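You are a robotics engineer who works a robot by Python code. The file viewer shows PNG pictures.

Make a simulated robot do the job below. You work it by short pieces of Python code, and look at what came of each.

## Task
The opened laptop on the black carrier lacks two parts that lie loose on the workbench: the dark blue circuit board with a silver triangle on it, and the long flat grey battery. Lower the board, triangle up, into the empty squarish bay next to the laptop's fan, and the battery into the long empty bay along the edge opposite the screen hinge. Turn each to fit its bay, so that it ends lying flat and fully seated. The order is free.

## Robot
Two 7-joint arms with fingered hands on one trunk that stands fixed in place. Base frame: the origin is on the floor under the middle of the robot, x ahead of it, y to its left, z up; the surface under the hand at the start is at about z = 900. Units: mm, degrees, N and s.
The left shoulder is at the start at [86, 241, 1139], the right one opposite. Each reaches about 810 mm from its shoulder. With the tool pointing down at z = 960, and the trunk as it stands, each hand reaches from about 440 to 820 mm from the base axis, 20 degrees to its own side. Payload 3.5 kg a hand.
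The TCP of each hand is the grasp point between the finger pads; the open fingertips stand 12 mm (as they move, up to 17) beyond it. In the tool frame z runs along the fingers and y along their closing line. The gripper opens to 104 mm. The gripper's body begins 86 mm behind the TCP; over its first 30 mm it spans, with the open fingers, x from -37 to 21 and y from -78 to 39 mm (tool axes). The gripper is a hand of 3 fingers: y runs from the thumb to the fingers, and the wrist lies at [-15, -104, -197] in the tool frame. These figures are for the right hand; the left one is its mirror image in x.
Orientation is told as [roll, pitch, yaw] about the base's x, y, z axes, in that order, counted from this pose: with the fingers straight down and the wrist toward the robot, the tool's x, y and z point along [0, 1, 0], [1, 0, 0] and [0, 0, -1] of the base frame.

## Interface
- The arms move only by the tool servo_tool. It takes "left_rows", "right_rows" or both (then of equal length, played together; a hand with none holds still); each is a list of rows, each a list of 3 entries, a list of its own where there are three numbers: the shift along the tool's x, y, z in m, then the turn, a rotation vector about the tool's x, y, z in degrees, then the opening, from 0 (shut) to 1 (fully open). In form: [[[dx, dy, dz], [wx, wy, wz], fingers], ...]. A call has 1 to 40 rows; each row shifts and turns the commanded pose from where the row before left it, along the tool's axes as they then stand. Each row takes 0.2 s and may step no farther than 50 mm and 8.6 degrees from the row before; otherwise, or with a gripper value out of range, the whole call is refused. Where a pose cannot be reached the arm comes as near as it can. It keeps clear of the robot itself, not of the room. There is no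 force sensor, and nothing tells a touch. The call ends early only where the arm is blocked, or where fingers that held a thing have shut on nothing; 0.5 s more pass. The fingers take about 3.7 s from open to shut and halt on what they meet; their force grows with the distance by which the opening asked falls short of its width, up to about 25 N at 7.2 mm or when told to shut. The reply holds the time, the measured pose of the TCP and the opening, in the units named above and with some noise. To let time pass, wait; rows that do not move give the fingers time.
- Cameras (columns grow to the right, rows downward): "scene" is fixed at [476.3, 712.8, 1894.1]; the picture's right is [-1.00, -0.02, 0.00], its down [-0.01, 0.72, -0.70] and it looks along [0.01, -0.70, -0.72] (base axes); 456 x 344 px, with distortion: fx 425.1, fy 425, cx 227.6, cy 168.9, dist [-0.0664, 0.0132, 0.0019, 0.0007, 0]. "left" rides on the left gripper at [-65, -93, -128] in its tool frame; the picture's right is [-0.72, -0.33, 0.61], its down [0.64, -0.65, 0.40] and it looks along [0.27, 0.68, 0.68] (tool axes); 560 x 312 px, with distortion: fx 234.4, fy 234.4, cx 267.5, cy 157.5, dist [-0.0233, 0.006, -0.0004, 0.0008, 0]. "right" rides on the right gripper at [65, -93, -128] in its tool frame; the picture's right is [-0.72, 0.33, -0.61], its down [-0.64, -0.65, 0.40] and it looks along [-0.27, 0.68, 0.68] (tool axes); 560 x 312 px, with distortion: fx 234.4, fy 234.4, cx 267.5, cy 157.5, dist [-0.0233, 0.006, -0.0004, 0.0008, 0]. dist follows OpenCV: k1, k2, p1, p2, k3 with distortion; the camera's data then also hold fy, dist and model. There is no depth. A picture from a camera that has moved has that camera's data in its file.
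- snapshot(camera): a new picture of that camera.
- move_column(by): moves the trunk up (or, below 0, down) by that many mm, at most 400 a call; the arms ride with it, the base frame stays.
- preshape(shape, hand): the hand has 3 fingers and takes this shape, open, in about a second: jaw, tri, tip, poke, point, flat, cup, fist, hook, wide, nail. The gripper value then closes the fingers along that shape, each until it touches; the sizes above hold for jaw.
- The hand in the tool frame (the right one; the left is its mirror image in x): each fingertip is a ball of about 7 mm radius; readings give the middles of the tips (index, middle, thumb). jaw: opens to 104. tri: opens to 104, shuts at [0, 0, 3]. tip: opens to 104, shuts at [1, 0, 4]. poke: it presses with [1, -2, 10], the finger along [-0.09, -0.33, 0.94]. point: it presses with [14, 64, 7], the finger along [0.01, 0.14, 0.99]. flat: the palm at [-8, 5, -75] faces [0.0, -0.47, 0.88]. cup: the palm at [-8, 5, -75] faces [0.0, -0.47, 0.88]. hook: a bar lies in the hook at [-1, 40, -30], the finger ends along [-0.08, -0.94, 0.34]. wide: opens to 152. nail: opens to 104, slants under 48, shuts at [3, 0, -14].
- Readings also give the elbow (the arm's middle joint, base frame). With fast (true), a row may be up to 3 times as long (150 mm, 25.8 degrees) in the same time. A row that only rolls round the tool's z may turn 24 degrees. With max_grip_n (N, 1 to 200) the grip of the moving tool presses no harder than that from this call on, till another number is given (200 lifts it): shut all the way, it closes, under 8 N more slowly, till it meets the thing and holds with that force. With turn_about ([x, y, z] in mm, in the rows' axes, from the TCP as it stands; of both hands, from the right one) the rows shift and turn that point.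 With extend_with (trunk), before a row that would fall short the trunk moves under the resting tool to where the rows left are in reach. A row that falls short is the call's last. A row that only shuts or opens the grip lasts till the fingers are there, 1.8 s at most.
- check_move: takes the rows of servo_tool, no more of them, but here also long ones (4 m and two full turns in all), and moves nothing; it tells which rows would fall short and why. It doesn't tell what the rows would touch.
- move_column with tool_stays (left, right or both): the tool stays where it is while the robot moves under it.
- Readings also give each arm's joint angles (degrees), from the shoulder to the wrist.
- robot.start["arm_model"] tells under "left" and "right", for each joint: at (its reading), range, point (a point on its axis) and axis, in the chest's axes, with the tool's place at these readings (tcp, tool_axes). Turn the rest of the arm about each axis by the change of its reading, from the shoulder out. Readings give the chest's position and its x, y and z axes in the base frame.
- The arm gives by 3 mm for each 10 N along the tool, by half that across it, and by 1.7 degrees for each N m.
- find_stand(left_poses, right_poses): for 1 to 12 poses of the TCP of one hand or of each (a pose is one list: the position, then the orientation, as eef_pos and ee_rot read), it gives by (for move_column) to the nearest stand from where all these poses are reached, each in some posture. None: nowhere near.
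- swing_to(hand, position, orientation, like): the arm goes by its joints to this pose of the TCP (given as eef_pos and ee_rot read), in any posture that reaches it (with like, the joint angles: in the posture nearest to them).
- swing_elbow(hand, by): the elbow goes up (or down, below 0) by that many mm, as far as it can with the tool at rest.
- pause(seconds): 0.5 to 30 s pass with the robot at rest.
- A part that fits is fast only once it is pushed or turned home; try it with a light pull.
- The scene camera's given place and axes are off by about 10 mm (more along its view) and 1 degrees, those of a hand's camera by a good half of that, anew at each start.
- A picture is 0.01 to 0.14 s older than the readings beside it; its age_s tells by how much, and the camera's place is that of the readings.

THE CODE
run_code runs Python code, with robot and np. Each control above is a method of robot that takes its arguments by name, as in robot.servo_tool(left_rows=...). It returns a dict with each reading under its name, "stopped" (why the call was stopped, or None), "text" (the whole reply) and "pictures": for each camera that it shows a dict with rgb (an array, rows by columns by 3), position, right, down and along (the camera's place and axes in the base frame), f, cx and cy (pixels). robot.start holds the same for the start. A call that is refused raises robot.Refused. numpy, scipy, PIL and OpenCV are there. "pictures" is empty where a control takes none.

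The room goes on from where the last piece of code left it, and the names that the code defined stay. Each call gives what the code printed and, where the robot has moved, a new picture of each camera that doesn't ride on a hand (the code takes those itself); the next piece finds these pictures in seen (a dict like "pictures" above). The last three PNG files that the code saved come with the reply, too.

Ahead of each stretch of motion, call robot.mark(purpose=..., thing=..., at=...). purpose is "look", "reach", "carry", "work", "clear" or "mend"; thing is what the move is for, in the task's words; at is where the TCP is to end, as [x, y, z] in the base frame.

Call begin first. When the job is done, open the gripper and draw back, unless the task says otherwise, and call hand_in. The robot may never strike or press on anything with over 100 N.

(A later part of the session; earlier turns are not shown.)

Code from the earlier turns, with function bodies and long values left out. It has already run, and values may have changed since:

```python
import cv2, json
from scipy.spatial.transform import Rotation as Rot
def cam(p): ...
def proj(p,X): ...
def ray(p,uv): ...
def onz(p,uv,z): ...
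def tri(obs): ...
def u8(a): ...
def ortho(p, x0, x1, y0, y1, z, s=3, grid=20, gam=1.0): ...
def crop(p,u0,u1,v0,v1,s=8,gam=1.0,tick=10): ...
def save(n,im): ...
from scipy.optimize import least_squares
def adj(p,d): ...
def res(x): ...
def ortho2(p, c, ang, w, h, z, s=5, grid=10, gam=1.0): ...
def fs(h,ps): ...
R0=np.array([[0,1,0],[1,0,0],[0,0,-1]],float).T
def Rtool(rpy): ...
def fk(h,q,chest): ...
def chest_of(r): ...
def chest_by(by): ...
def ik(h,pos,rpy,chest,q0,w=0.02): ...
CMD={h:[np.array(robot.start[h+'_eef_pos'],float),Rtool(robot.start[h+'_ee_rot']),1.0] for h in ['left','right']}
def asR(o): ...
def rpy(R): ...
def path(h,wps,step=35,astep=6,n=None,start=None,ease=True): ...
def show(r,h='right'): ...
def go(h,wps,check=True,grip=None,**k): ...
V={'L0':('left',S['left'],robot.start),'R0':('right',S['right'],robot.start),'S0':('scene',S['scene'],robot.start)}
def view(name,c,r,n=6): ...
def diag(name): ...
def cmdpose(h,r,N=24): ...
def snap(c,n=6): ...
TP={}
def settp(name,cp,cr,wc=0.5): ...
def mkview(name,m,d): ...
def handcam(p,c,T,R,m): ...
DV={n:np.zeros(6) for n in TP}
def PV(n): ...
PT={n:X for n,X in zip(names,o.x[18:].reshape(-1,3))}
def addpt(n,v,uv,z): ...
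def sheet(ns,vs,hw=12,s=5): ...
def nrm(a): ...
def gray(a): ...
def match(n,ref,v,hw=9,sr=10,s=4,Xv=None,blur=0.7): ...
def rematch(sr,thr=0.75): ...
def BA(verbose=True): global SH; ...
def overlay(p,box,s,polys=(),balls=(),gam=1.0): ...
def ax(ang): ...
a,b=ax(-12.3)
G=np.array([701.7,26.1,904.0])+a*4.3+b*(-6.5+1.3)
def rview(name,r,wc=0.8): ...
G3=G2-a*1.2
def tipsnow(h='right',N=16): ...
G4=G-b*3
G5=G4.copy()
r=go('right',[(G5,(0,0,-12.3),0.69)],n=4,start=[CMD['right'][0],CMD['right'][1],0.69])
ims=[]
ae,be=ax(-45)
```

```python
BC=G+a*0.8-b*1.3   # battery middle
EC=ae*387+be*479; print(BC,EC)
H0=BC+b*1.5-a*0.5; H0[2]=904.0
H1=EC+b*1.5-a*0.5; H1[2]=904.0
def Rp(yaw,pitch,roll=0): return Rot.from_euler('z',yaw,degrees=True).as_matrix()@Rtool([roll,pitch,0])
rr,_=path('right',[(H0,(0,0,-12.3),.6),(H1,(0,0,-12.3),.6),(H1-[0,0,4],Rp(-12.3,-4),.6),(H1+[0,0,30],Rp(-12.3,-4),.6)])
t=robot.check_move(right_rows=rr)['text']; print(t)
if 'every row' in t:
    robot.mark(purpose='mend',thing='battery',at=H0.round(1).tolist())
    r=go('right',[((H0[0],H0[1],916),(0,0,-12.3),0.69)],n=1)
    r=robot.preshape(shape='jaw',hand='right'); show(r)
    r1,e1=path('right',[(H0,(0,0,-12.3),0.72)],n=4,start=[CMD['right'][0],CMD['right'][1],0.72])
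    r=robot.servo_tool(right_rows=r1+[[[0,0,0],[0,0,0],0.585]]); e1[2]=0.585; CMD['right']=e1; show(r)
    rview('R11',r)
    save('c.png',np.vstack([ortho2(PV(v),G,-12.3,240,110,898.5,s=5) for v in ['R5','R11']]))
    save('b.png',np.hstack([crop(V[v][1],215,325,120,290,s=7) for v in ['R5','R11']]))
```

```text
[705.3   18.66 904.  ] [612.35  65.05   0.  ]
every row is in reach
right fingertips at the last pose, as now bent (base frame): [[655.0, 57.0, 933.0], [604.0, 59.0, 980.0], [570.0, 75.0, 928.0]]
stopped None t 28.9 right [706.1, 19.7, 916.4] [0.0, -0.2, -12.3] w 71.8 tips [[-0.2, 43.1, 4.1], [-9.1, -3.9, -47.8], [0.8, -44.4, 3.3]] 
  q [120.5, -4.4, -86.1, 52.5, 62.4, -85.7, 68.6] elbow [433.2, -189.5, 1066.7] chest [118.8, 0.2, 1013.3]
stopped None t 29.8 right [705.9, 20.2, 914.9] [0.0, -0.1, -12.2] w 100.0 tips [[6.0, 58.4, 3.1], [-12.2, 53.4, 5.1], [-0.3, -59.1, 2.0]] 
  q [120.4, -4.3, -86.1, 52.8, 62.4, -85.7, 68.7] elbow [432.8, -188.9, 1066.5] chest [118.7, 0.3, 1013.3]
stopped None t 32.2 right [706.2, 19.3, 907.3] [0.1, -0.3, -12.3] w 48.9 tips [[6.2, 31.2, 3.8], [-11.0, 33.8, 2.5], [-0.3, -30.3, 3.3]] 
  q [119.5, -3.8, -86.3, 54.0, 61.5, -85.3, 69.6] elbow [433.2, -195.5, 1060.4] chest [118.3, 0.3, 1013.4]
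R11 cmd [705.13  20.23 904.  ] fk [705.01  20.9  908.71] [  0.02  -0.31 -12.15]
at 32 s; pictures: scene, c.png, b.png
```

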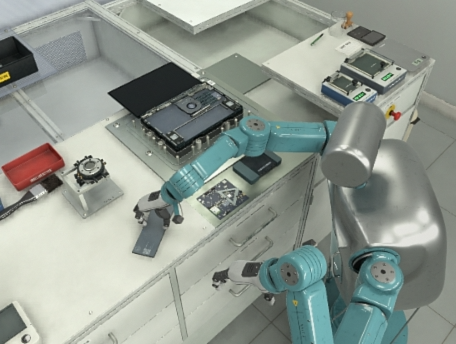

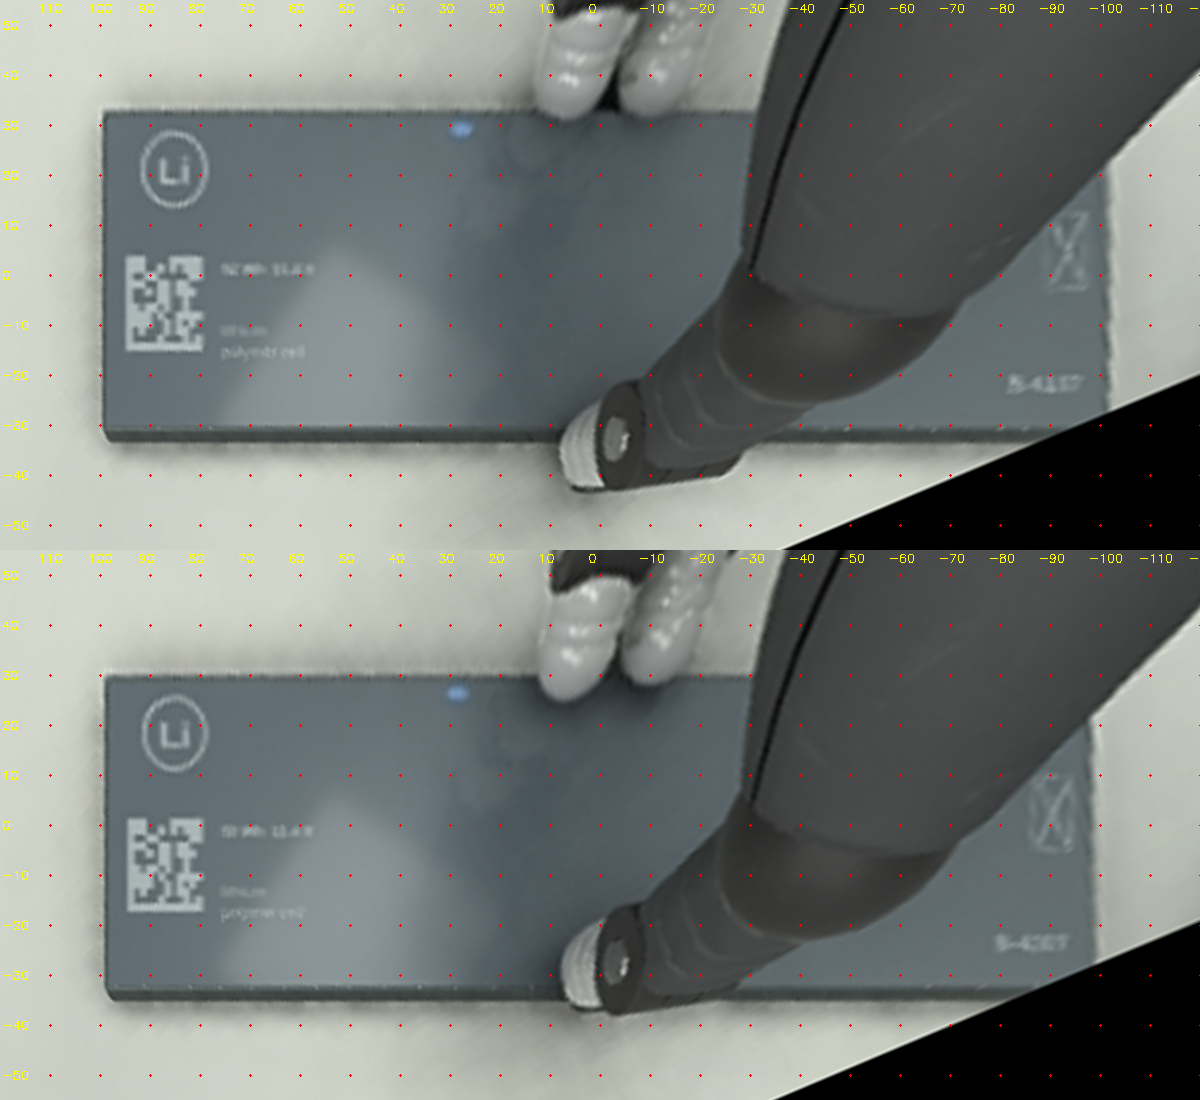

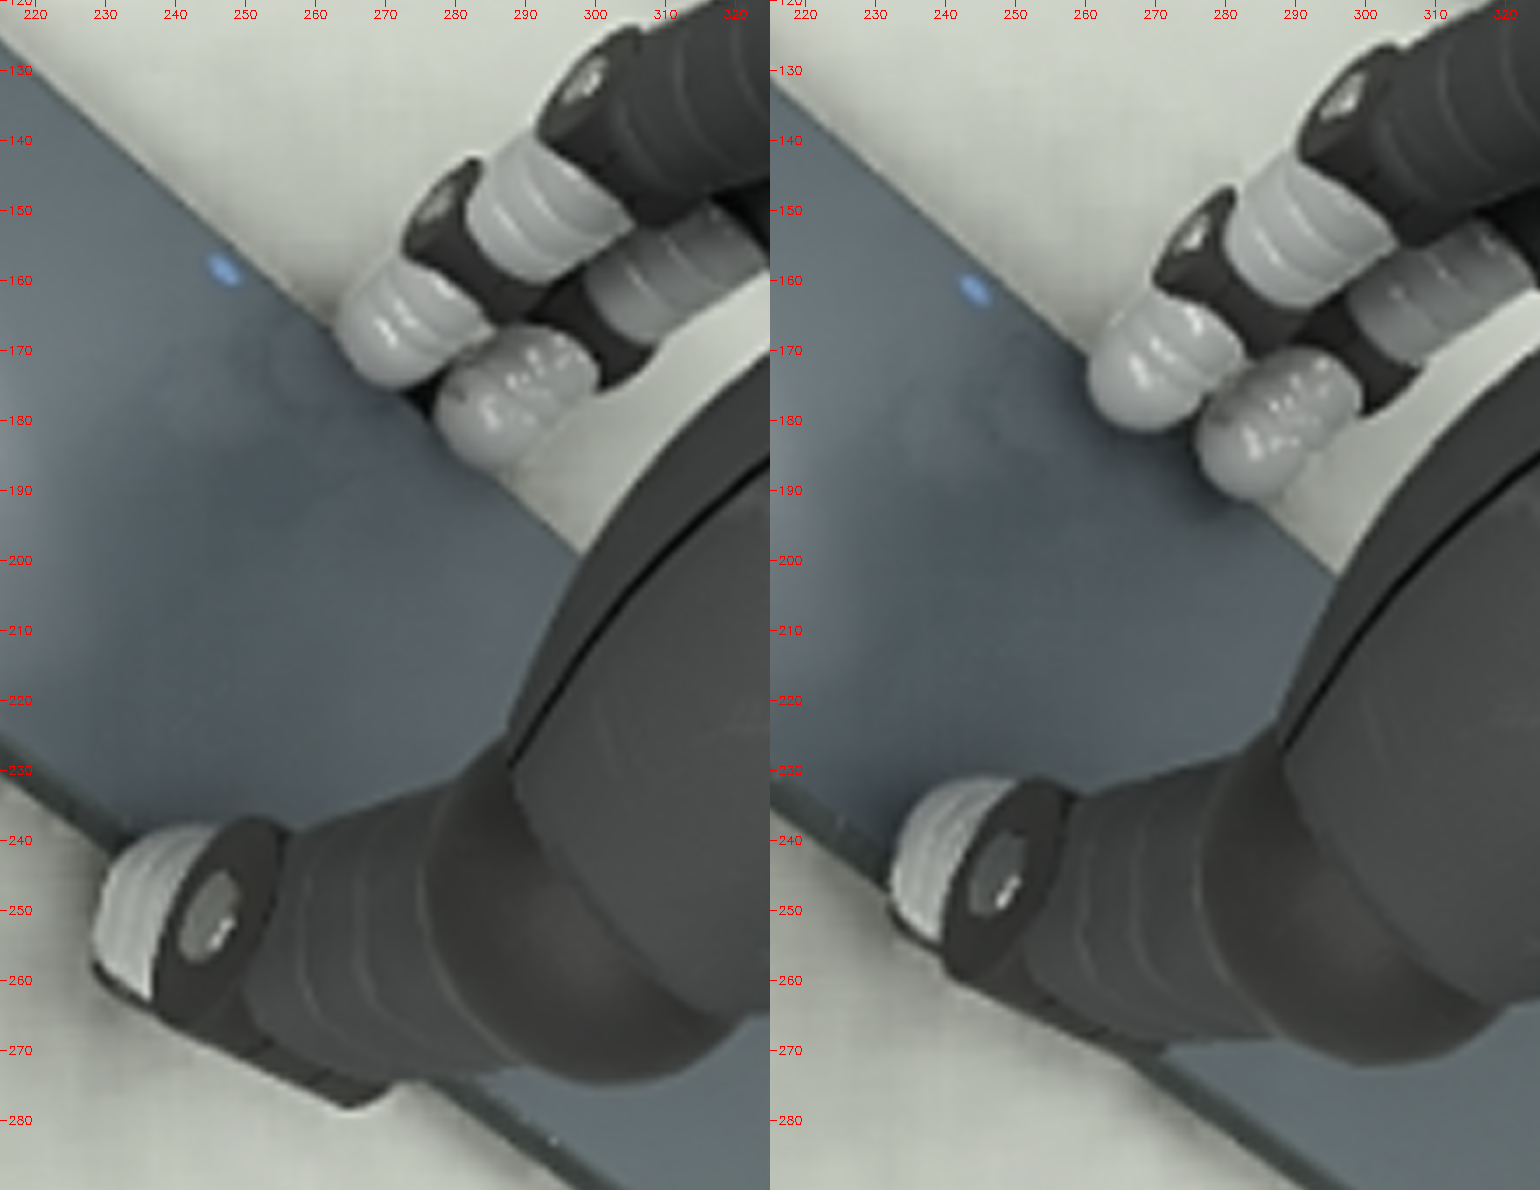

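```python
# cage 70.7 mm: fingers touch the far edge when the TCP is 4.5 mm behind the battery's middle
Hm=BC+(EC-BC)*0.6-a*5.0-b*1.0; Hm[2]=903.9
Hs=BC-a*3-b*1.0; Hs[2]=903.9
robot.mark(purpose='work',thing='battery',at=Hm.round(1).tolist())
st=[CMD['right'][0],CMD['right'][1],0.68]
r1,e1=path('right',[(Hs,(0,0,-12.3),0.68)],n=1,start=st)
r2,e2=path('right',[(Hm,(0,0,-12.3),0.68)],step=10,start=e1)
r=robot.servo_tool(right_rows=[[[0,0,0],[0,0,0],0.68]]+r1+r2); CMD['right']=e2; show(r)
rview('R12',r)
save('c.png',ortho2(PV('R12'),BC+(EC-BC)*0.6,-12.3,260,130,898.5,s=5))
save('b.png',crop(V['R12'][1],0,560,0,312,s=2.6,tick=50))
```

```text
stopped None t 35.5 right [644.4, 47.2, 906.3] [0.0, 0.1, -12.3] w 70.4 tips [[6.2, 43.0, 4.4], [-11.1, 41.9, 3.6], [-0.5, -44.2, 1.9]] 
  q [120.5, -1.9, -86.4, 70.2, 62.7, -92.5, 82.1] elbow [434.2, -202.1, 1064.4] chest [118.7, 0.2, 1013.0]
R12 cmd [644.43  46.59 903.9 ] fk [644.61  46.87 906.23] [  0.01   0.12 -12.16]
at 35 s; pictures: scene, c.png, b.png
```

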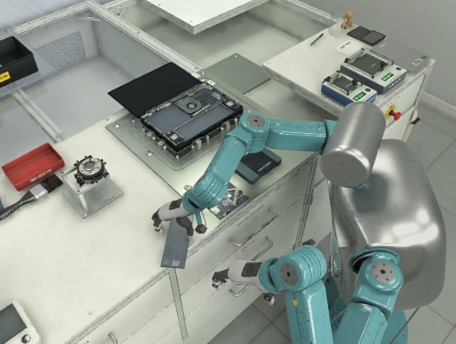

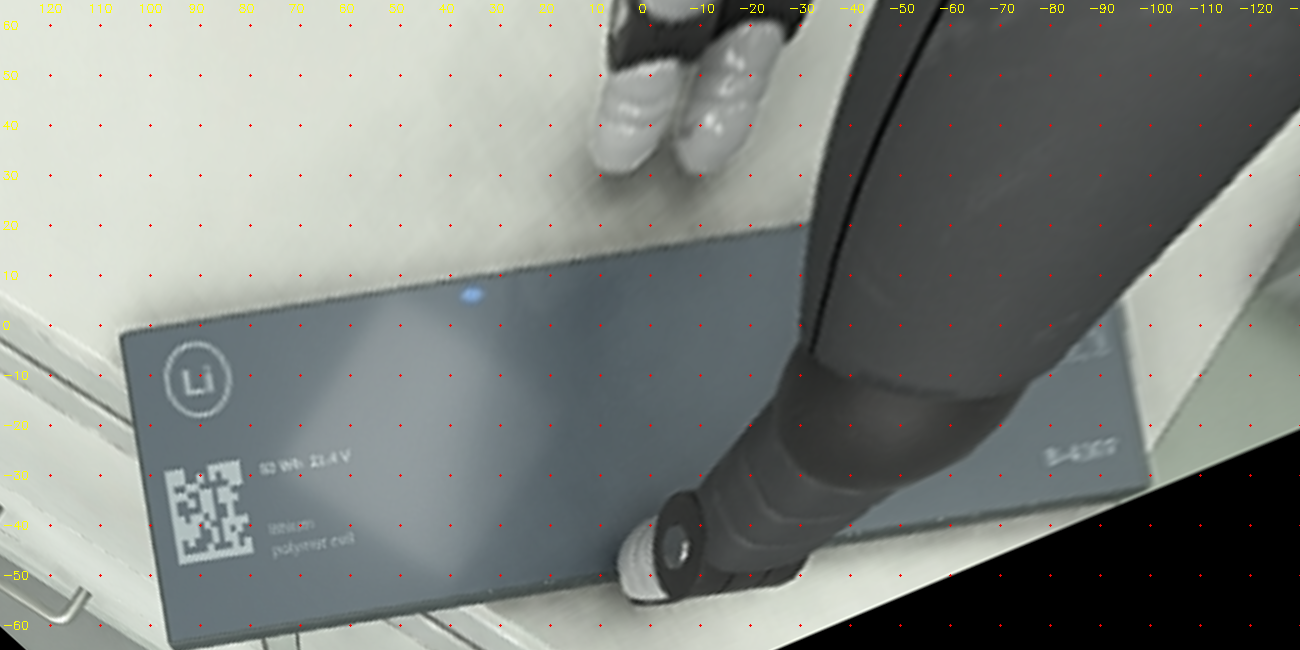

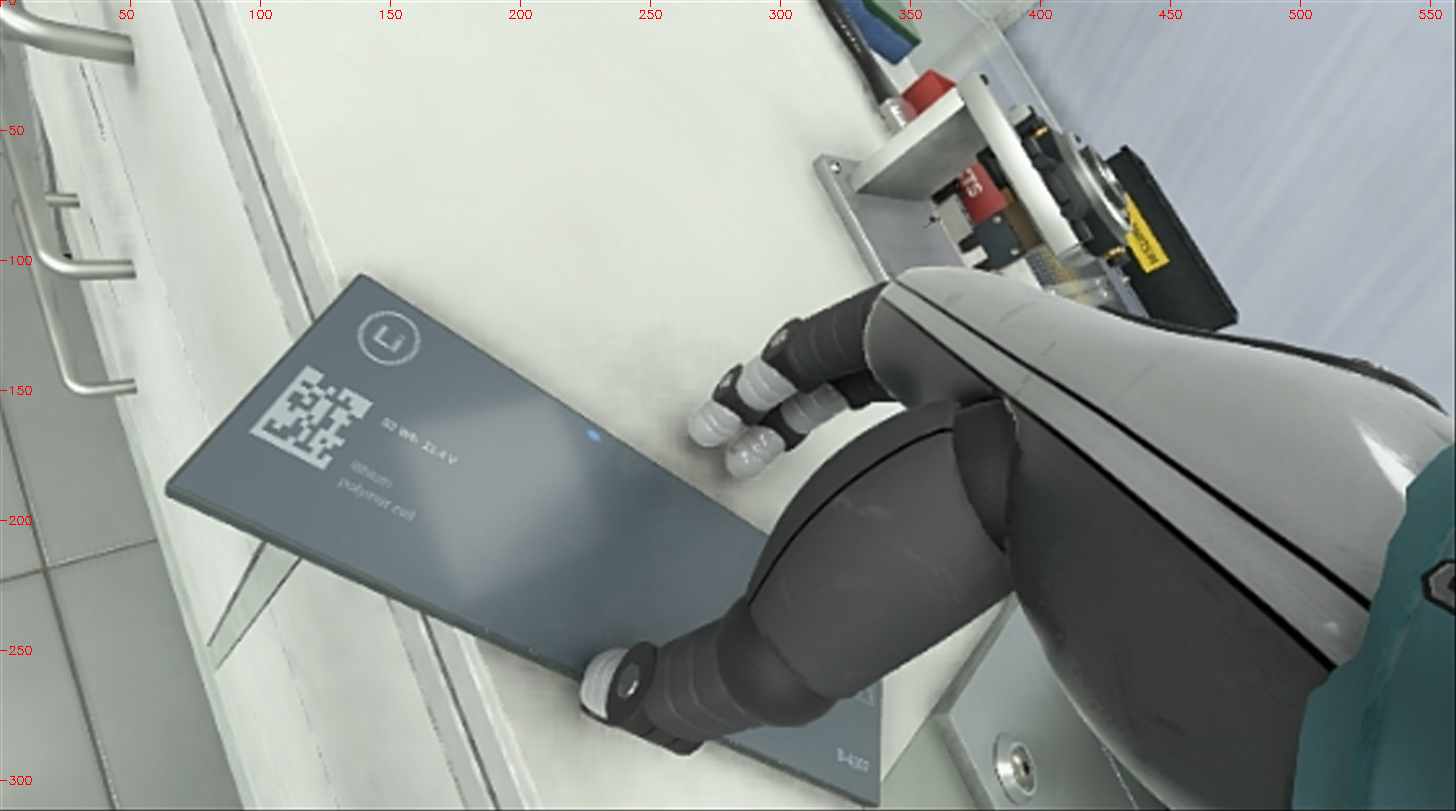

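```python
settp('R12',[644.5,47,906.2],[0,0.1,-12.25],wc=0.5)
# battery model from R5 (flat on the bench): texture and feature points in its own frame (a,b,up)
BC5=G+a*1.35-b*1.35; BC5[2]=898.5; RB5=np.c_[a,b,[0,0,1]]; REF5=PV('R5')
BF=[(-6.5,88.5,10),(20,86.5,9),(0,68,7),(-16,68,7),(27.5,29,7),(-23,-88,8),(3,-92,7),(30,99,7)]
def planepatch(p,C,Rm,f,hw,s=4):
    g=hw-(np.arange(int(2*hw*s))+.5)/s; A,B=np.meshgrid(g,g,indexing='ij')
    X=C+(A+f[0])[...,None]*Rm[:,0]+(B+f[1])[...,None]*Rm[:,1]+(f[3] if len(f)>3 else 0)*Rm[:,2]
    uv=proj(p,X).astype(np.float32); return cv2.GaussianBlur(gray(cv2.remap(p['rgb'].astype(np.float32),uv[...,0],uv[...,1],cv2.INTER_CUBIC)),(0,0),1.5)
def track(p,C,Rm,ref,C0,Rm0,F,srs=(8,3,2),flat=False,thr=0.7,verbose=True):
    C=C.copy(); s=4
    for sr in srs:
        L=[];U=[];SC=[]
        for f in F:
            t=planepatch(ref,C0,Rm0,f,f[2]); im=planepatch(p,C,Rm,f,f[2]+sr); m=cv2.matchTemplate(im,t,cv2.TM_CCOEFF_NORMED); i,j=np.unravel_index(m.argmax(),m.shape); SC.append(round(float(m[i,j]),2))
            if m[i,j]<thr or i in(0,m.shape[0]-1) or j in(0,m.shape[1]-1): continue
            di=.5*(m[i-1,j]-m[i+1,j])/(m[i-1,j]-2*m[i,j]+m[i+1,j]); dj=.5*(m[i,j-1]-m[i,j+1])/(m[i,j-1]-2*m[i,j]+m[i,j+1]); h=f[3] if len(f)>3 else 0
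            L.append([f[0],f[1],h]); U.append(proj(p,C+Rm@np.array([f[0]+sr-(i+di)/s,f[1]+sr-(j+dj)/s,h])))
        L=np.array(L);U=np.array(U)
        def fr(x): return np.r_[(proj(p,C+x[:3]+L@(Rot.from_rotvec(np.radians(x[3:])).as_matrix()@Rm).T)-U).ravel(),x*(np.array([0,0,50,50,50,0]) if flat else 0.005)]
        oo=least_squares(fr,np.zeros(6),loss='soft_l1',f_scale=0.3); C=C+oo.x[:3]; Rm=Rot.from_rotvec(np.radians(oo.x[3:])).as_matrix()@Rm
    if verbose: print('track',C,'yaw,pitch,roll',Rot.from_matrix(Rm).as_euler('ZYX',degrees=True),'rms',np.sqrt(np.mean(oo.fun[:-6]**2)).round(2),SC)
    return C,Rm
def Rz(d): return Rot.from_euler('z',d,degrees=True).as_matrix()
B12,RB12=track(PV('R12'),np.array([633.5,53,898.5]),Rz(-3),REF5,BC5,RB5,BF)
yb=Rot.from_matrix(RB12).as_euler('ZYX',degrees=True)[0]; B12,RB12=track(PV('R12'),np.r_[B12[:2],898.5],Rz(yb),REF5,BC5,RB5,BF,flat=True)
PP=B12+RB12@np.array([-20,88,0]); print('press',PP,PP@ae-364,B12@ae-364)
Rt=Rot.from_rotvec(-be*np.radians(14)).as_matrix(); piv=ae*364+be*480+[0,0,893]
Bt=piv+Rt@(B12-piv); RBt=Rt@RB12; print(Bt,RBt[:,2])
RH=RBt@R0; HOV=Bt+RBt@np.array([-1,-3,22])
for yl in [-90,-80,-70]:
    Rl=Rtool([0,0,yl]); LP=PP-Rl@np.array([11.1,58.7,0]); LP[2]=916
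    lr,le=path('left',[(LP+[-15,15,40],Rl,1),(LP,Rl,1)],n=16)
    rr,re_=path('right',[(CMD['right'][0]+[0,0,14],CMD['right'][1],0.68),(HOV,RH,0.78)],n=16,step=6)
    print(yl,LP,robot.check_move(left_rows=lr,right_rows=rr)['text'])
```

```text
track [634.7   52.29 898.91] yaw,pitch,roll [-3.11 -0.29 -0.03] rms 0.04 [0.99, 0.98, 0.77, 0.43, 0.98, 0.94, 0.25, 1.0]
track [634.85  52.28 898.5 ] yaw,pitch,roll [-3.17 -0.   -0.  ] rms 0.17 [0.98, 0.98, 0.77, 0.43, 0.98, 0.94, 0.26, 0.99]
press [619.74 141.26 898.5 ] -25.65672075287273 47.93602864573387
[632.9   54.23 909.93] [-0.17  0.17  0.97]
-90 [608.64 199.96 916.  ] every row is in reach
left fingertips at the last pose, as now bent (base frame): [[601.0, 142.0, 914.0], [618.0, 141.0, 913.0], [607.0, 259.0, 915.0]]
right fingertips at the last pose, as now bent (base frame): [[672.0, 58.0, 934.0], [670.0, 42.0, 937.0], [586.0, 56.0, 922.0]]
-80 [598.62 197.14 916.  ] every row is in reach
left fingertips at the last pose, as now bent (base frame): [[601.0, 138.0, 914.0], [618.0, 140.0, 913.0], [587.0, 255.0, 915.0]]
right fingertips at the last pose, as now bent (base frame): [[672.0, 58.0, 934.0], [670.0, 42.0, 937.0], [586.0, 56.0, 922.0]]
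-70 [589.24 192.62 916.  ] every row is in reach
left fingertips at the last pose, as now bent (base frame): [[602.0, 135.0, 914.0], [618.0, 140.0, 913.0], [568.0, 247.0, 915.0]]
right fingertips at the last pose, as now bent (base frame): [[672.0, 58.0, 934.0], [670.0, 42.0, 937.0], [586.0, 56.0, 922.0]]
at 35 s; pictures: scene
```

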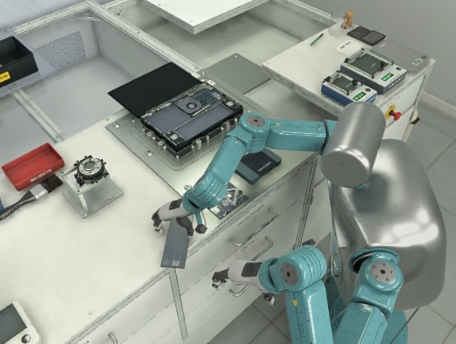

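```python
PP=B12+RB12@np.array([-20,89,0]); Rl=Rtool([0,0,-90]); LP=PP-Rl@np.array([11.1,58.7,0]); LP[2]=915
CMD['left'][0]=CMD['left'][0]+[-1.2,0,0.5]
lr,le=path('left',[((585,255,975),(0,0,-75),1),(LP,Rl,1)],n=16)
rr,re_=path('right',[(CMD['right'][0]+[0,0,14],CMD['right'][1],0.68),(HOV,RH,0.78)],n=16,step=6)
t=robot.check_move(left_rows=lr,right_rows=rr)['text']; print(t)
if 'every row' in t:
    robot.mark(purpose='reach',thing='battery',at=LP.round(1).tolist())
    r=robot.servo_tool(left_rows=lr,right_rows=rr); CMD['left']=le; CMD['right']=re_; show(r); show(r,'left')
    rview('R13',r)
    B13,RB13=track(PV('R13'),B12,RB12,REF5,BC5,RB5,BF)
    balls=[(CMD['left'][0]+CMD['left'][1]@np.array(t),7) for t in r['left_fingertips']]
    save('b.png',overlay(PV('R13'),(0,400,0,312),3.6,balls=balls))
```

```text
every row is in reach
left fingertips at the last pose, as now bent (base frame): [[602.0, 142.0, 912.0], [619.0, 141.0, 911.0], [608.0, 259.0, 913.0]]
right fingertips at the last pose, as now bent (base frame): [[672.0, 58.0, 934.0], [670.0, 42.0, 937.0], [586.0, 56.0, 922.0]]
stopped None t 39.2 right [627.0, 54.8, 931.3] [-9.3, -10.2, -2.3] w 81.1 tips [[6.1, 46.9, 4.2], [-11.5, 47.2, 4.9], [0.5, -47.8, 2.6]] 
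  q [125.0, -3.5, -89.6, 78.2, 57.5, -95.0, 78.7] elbow [427.9, -192.6, 1086.4] chest [118.5, 0.4, 1013.5]
stopped None t 39.2 left [609.0, 199.2, 915.2] [-0.2, 0.0, -90.1] w 103.6 tips [[-6.5, 58.1, 3.1], [11.1, 58.7, 3.5], [0.7, -59.1, 1.7]] 
  q [96.7, 32.9, -42.4, 72.1, 97.2, -102.7, -49.8] elbow [402.0, 388.1, 964.3] chest [118.5, 0.4, 1013.5]
R13 cmd [627.95  55.08 931.58] fk [627.64  56.06 932.63] [ -9.24 -10.11  -2.32]
track [634.59  51.77 898.  ] yaw,pitch,roll [-3.71 -0.45 -0.64] rms 0.0 [0.07, 0.14, 0.35, 0.89, 0.96, 0.94, 0.07, 0.05]
at 39 s; pictures: scene, b.png
```

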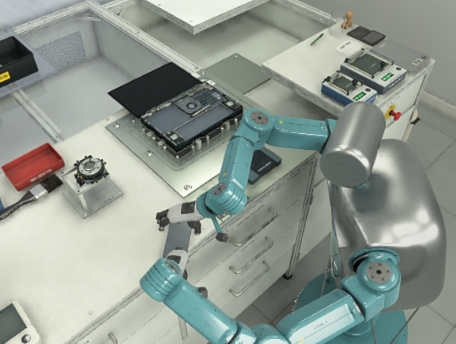

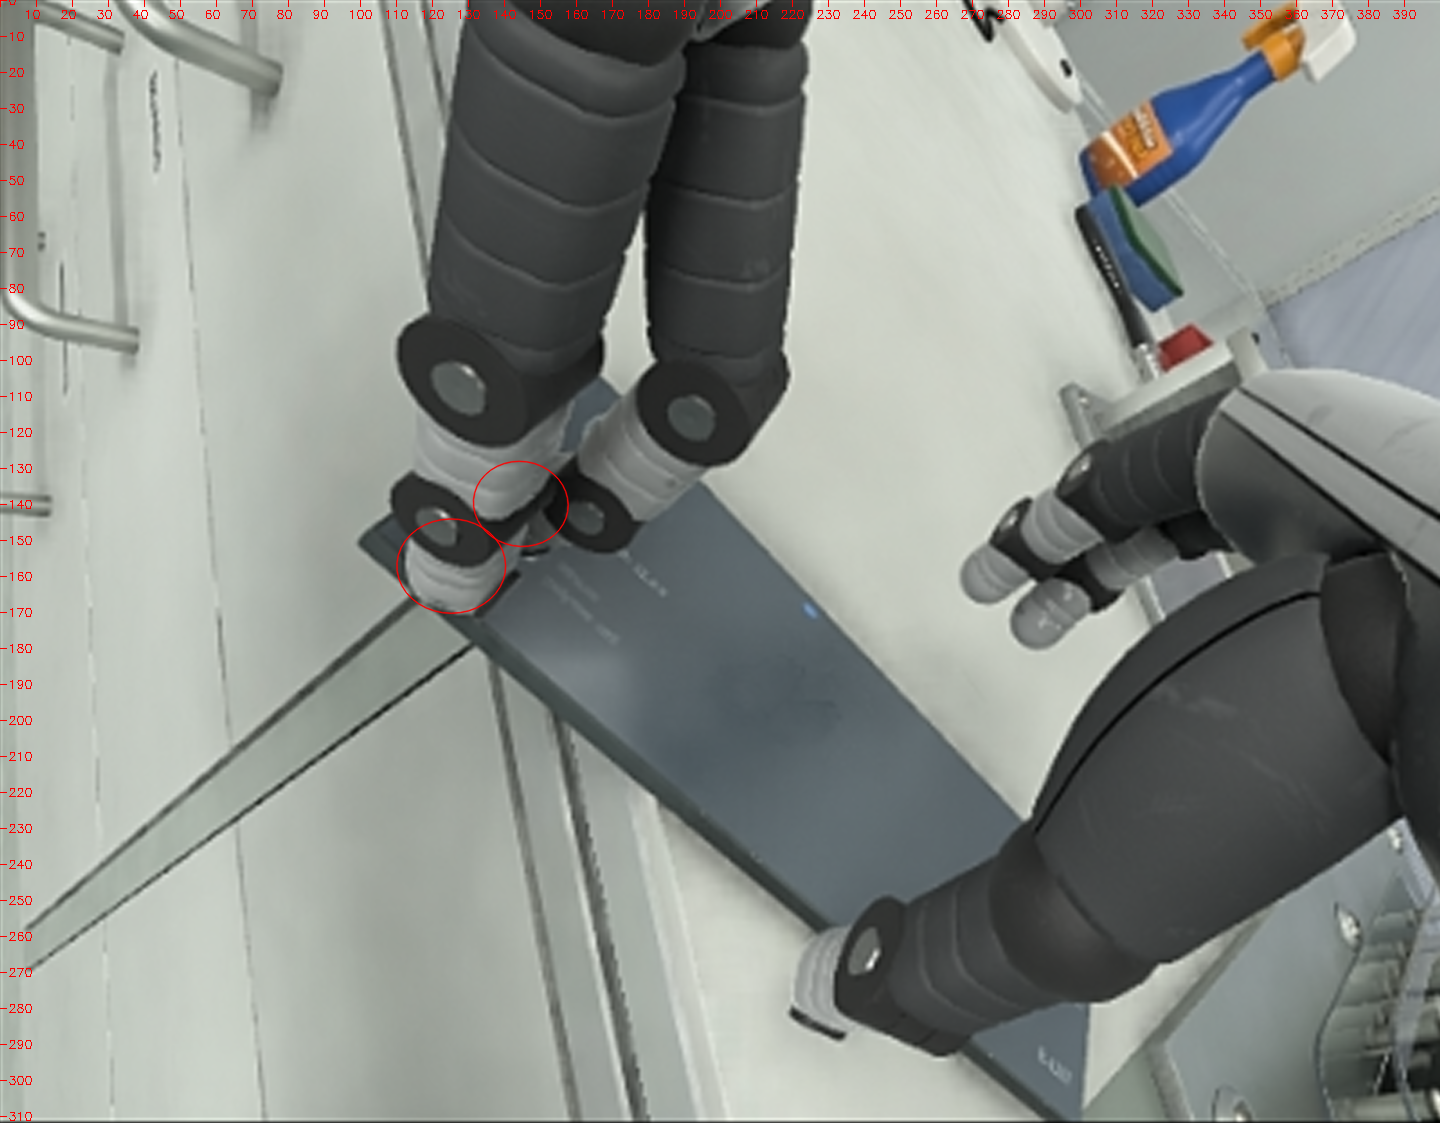

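```python
LP2=LP-ae*1.0; LP2[2]=902
robot.mark(purpose='work',thing='battery',at=LP2.round(1).tolist())
r=go('left',[(np.r_[LP[:2],909],Rl,1),(LP2,Rl,1)],n=7)
rview('R14',r)
def boxpolys(C,Rm,ha,hb,t,col=(255,0,0),col2=(0,255,0)):
    q=np.array([[1,1],[1,-1],[-1,-1],[-1,1],[1,1]])*[ha,hb]
    return [(C+np.c_[q,np.zeros(5)]@Rm.T,col)]+([(C+np.c_[q,-t*np.ones(5)]@Rm.T,col2)] if t else [])
def tilt(d):
    Rt=Rot.from_rotvec(-be*np.radians(d)).as_matrix(); return piv+Rt@(B12-piv),Rt@RB12
save('b.png',overlay(PV('R14'),(60,380,70,312),4.5,polys=boxpolys(*tilt(12),31.7,100.7,0)))
view('L14','left',r); save('a.png',crop(V['L14'][1],0,560,0,312,s=2.6,tick=50))
```

```text
stopped None t 40.9 left [606.9, 201.9, 904.8] [0.1, -0.6, -90.2] w 103.6 tips [[-6.5, 58.1, 3.1], [11.1, 58.7, 3.5], [0.7, -59.1, 1.7]] 
  q [94.7, 33.8, -42.0, 73.6, 97.1, -101.5, -50.3] elbow [395.5, 392.0, 957.9] chest [118.4, 0.3, 1013.5]
R14 cmd [627.95  55.08 931.58] fk [627.93  55.69 932.85] [ -9.21 -10.12  -2.42]
at 41 s; pictures: scene, b.png, a.png
```

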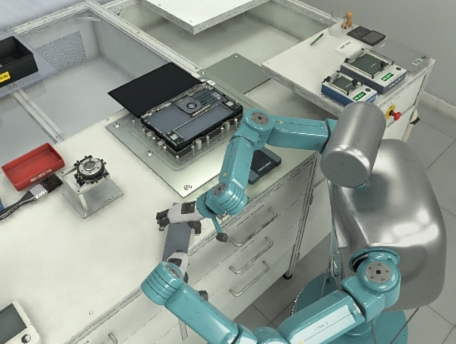

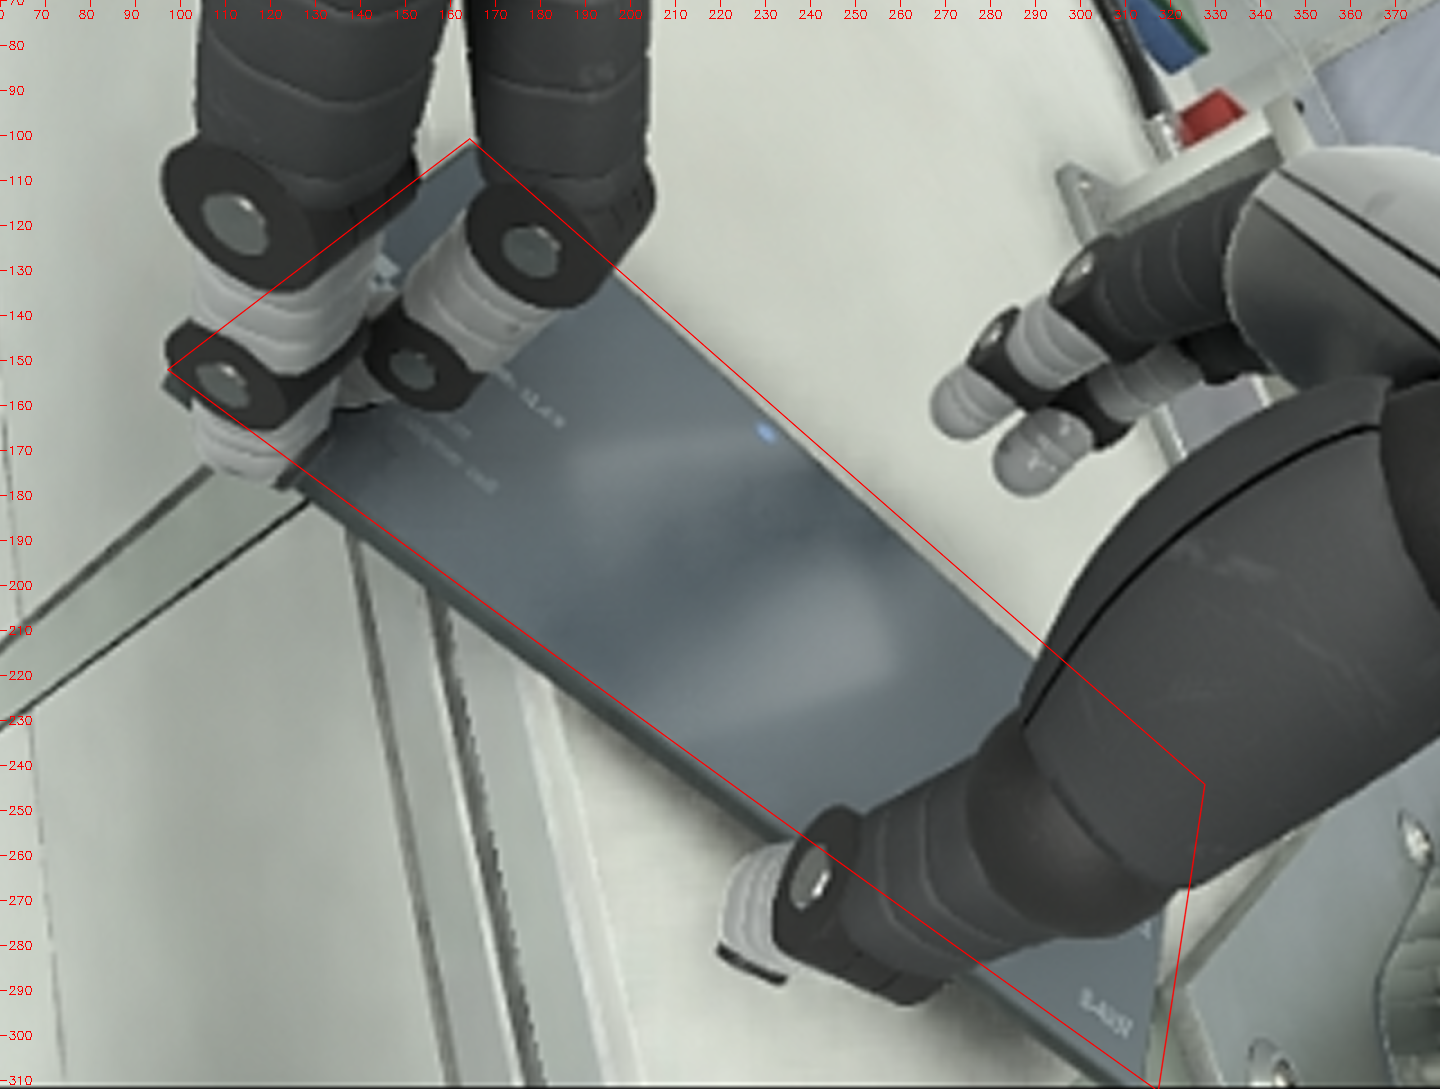

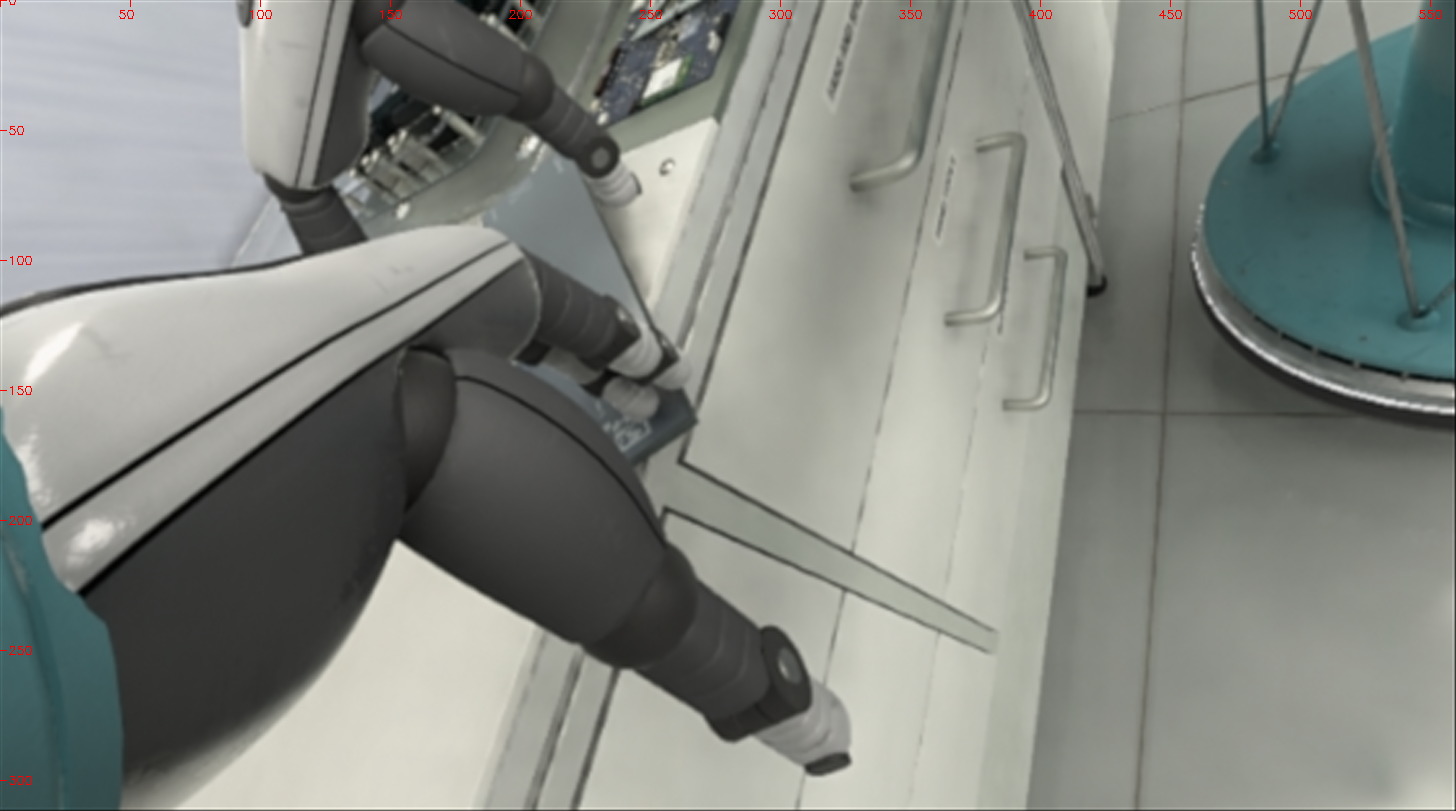

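```python
BF2=[(0,63,5),(-16,66,7),(27.5,29,7),(-23,-88,8),(30,99,4)]
settp('R14',CMD['right'][0],CMD['right'][1],wc=0.6); TP['R13']=TP['R14']
B13,RB13=track(PV('R13'),B12,RB12,REF5,BC5,RB5,BF2,srs=(3,2))
B14,RB14=track(PV('R14'),*tilt(9),REF5,BC5,RB5,BF2,srs=(5,2,2))
n=RB14[:,2]; print('tilt',np.degrees(np.arccos(n[2])),np.degrees(np.arctan2(n[1],n[0])), 'bottom at edge',(B14-5.5*n-piv)@n)
save('b.png',overlay(PV('R14'),(60,380,70,312),4.5,polys=boxpolys(B14,RB14,31.7,100.7,5.5)))
settp('L14',CMD['left'][0],CMD['left'][1],wc=0); DV['L14']=np.zeros(6)
T,R=TP['R14']; balls=[(T+R@np.array(t),7) for t in r['right_fingertips']]
save('a.png',overlay(PV('L14'),(170,290,40,190),8,polys=boxpolys(B14,RB14,31.7,100.7,5.5),balls=balls))
```

```text
track [634.01  52.01 898.74] yaw,pitch,roll [-3.45 -0.06 -0.16] rms 0.04 [0.83, 0.82, 0.96, 0.94, 0.3]
track [623.08  56.14 917.29] yaw,pitch,roll [2.94 0.71 2.8 ] rms 0.95 [0.78, 0.89, 0.97, 0.88, 0.28]
tilt 2.8889199440298 -72.8562280154996 bottom at edge 20.396495824175922
at 41 s; pictures: b.png, a.png
```

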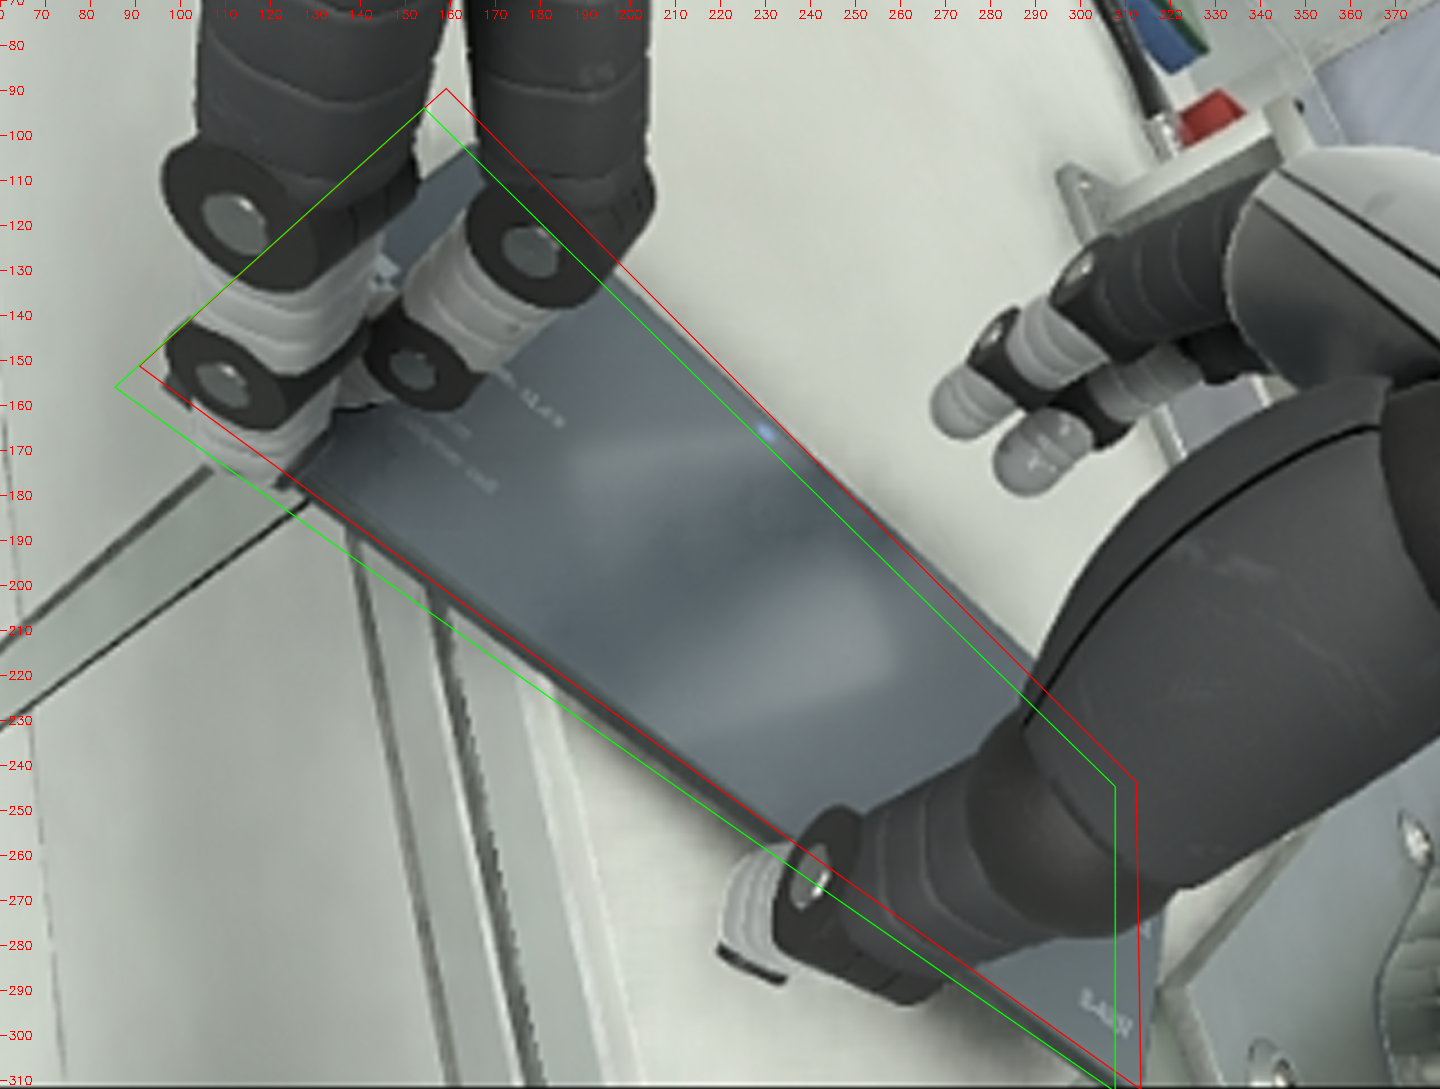

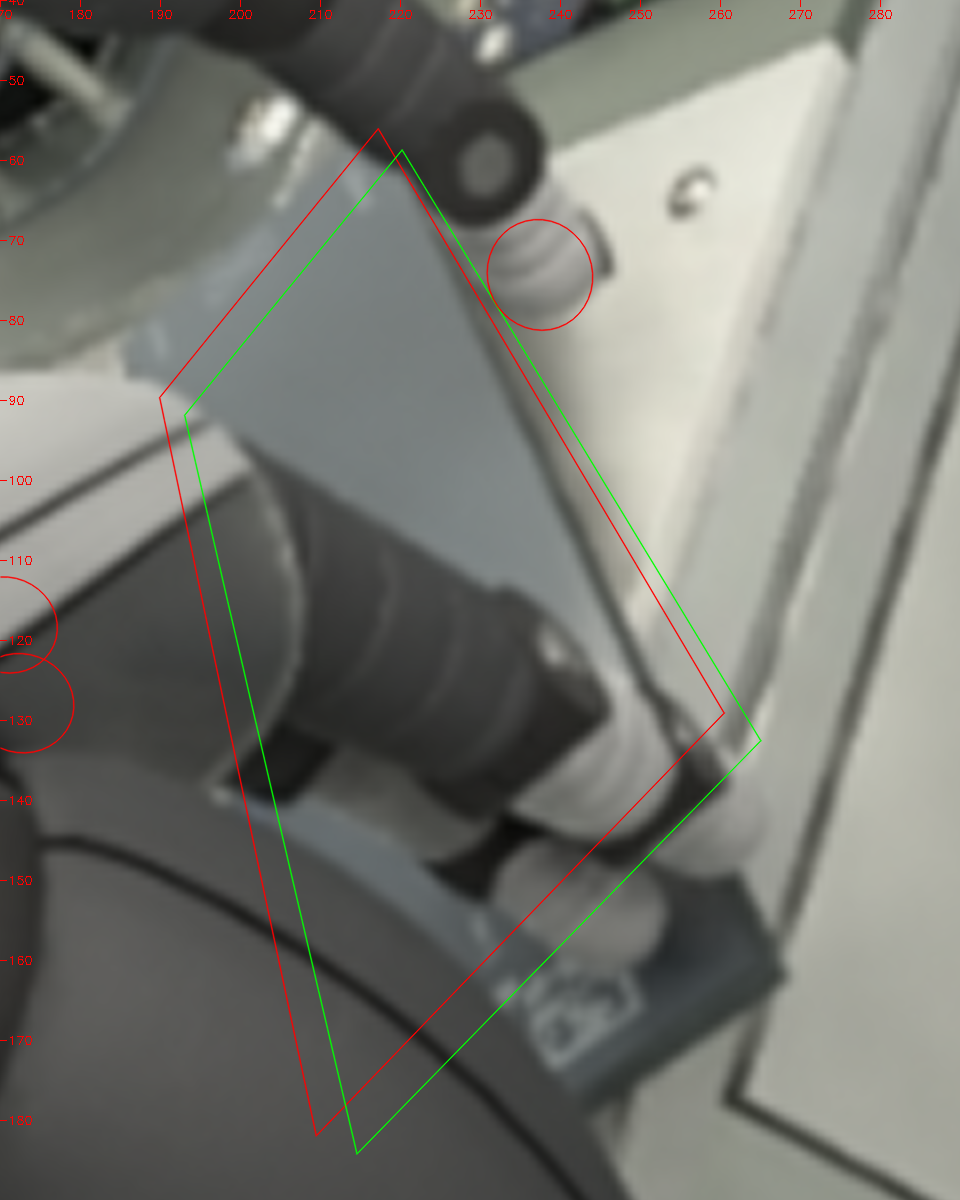

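```python
loc=lambda uv: RB5.T@(onz(REF5,uv,898.5)[0]-BC5)
Lb=np.array([loc((247,158.5)),loc((331,295.5)),[31.7,100.7,0],[-31.5,100.5,-5.5]]); print(Lb)
def fit_tilt(p,U):
    def pose(x):
        Rt=Rot.from_rotvec(-be*np.radians(x[0])).as_matrix(); return piv+Rt@(B13*[1,1,0]+[x[1],x[2],898.5]-piv),Rt@Rz(-3.3+x[3])
    def f(x):
        C,Rm=pose(x); return np.r_[(proj(p,C+Lb[:len(U)]@Rm.T)-U).ravel(),x[1:]*0.3]
    oo=least_squares(f,[9,0,0,0]); print(oo.x,oo.fun); return pose(oo.x)
B14,RB14=fit_tilt(PV('R14'),np.array([(230.2,166),(305.5,295.5),(164.5,102.3),(96,155.5)]))
save('b.png',overlay(PV('R14'),(60,380,70,312),4.5,polys=boxpolys(B14,RB14,31.7,100.7,5.5)))
save('a.png',overlay(PV('L14'),(170,290,40,190),8,polys=boxpolys(B14,RB14,31.7,100.7,5.5),balls=balls))
```

```text
[[ 27.86  29.04   0.  ]
 [-22.7  -87.48   0.  ]
 [ 31.7  100.7    0.  ]
 [-31.5  100.5   -5.5 ]]
[ 9.71 -0.33  0.07 -0.18] [-0.41  0.23  0.19  0.07 -0.05 -0.46  0.24  0.11 -0.1   0.02 -0.05]
at 41 s; pictures: b.png, a.png
```

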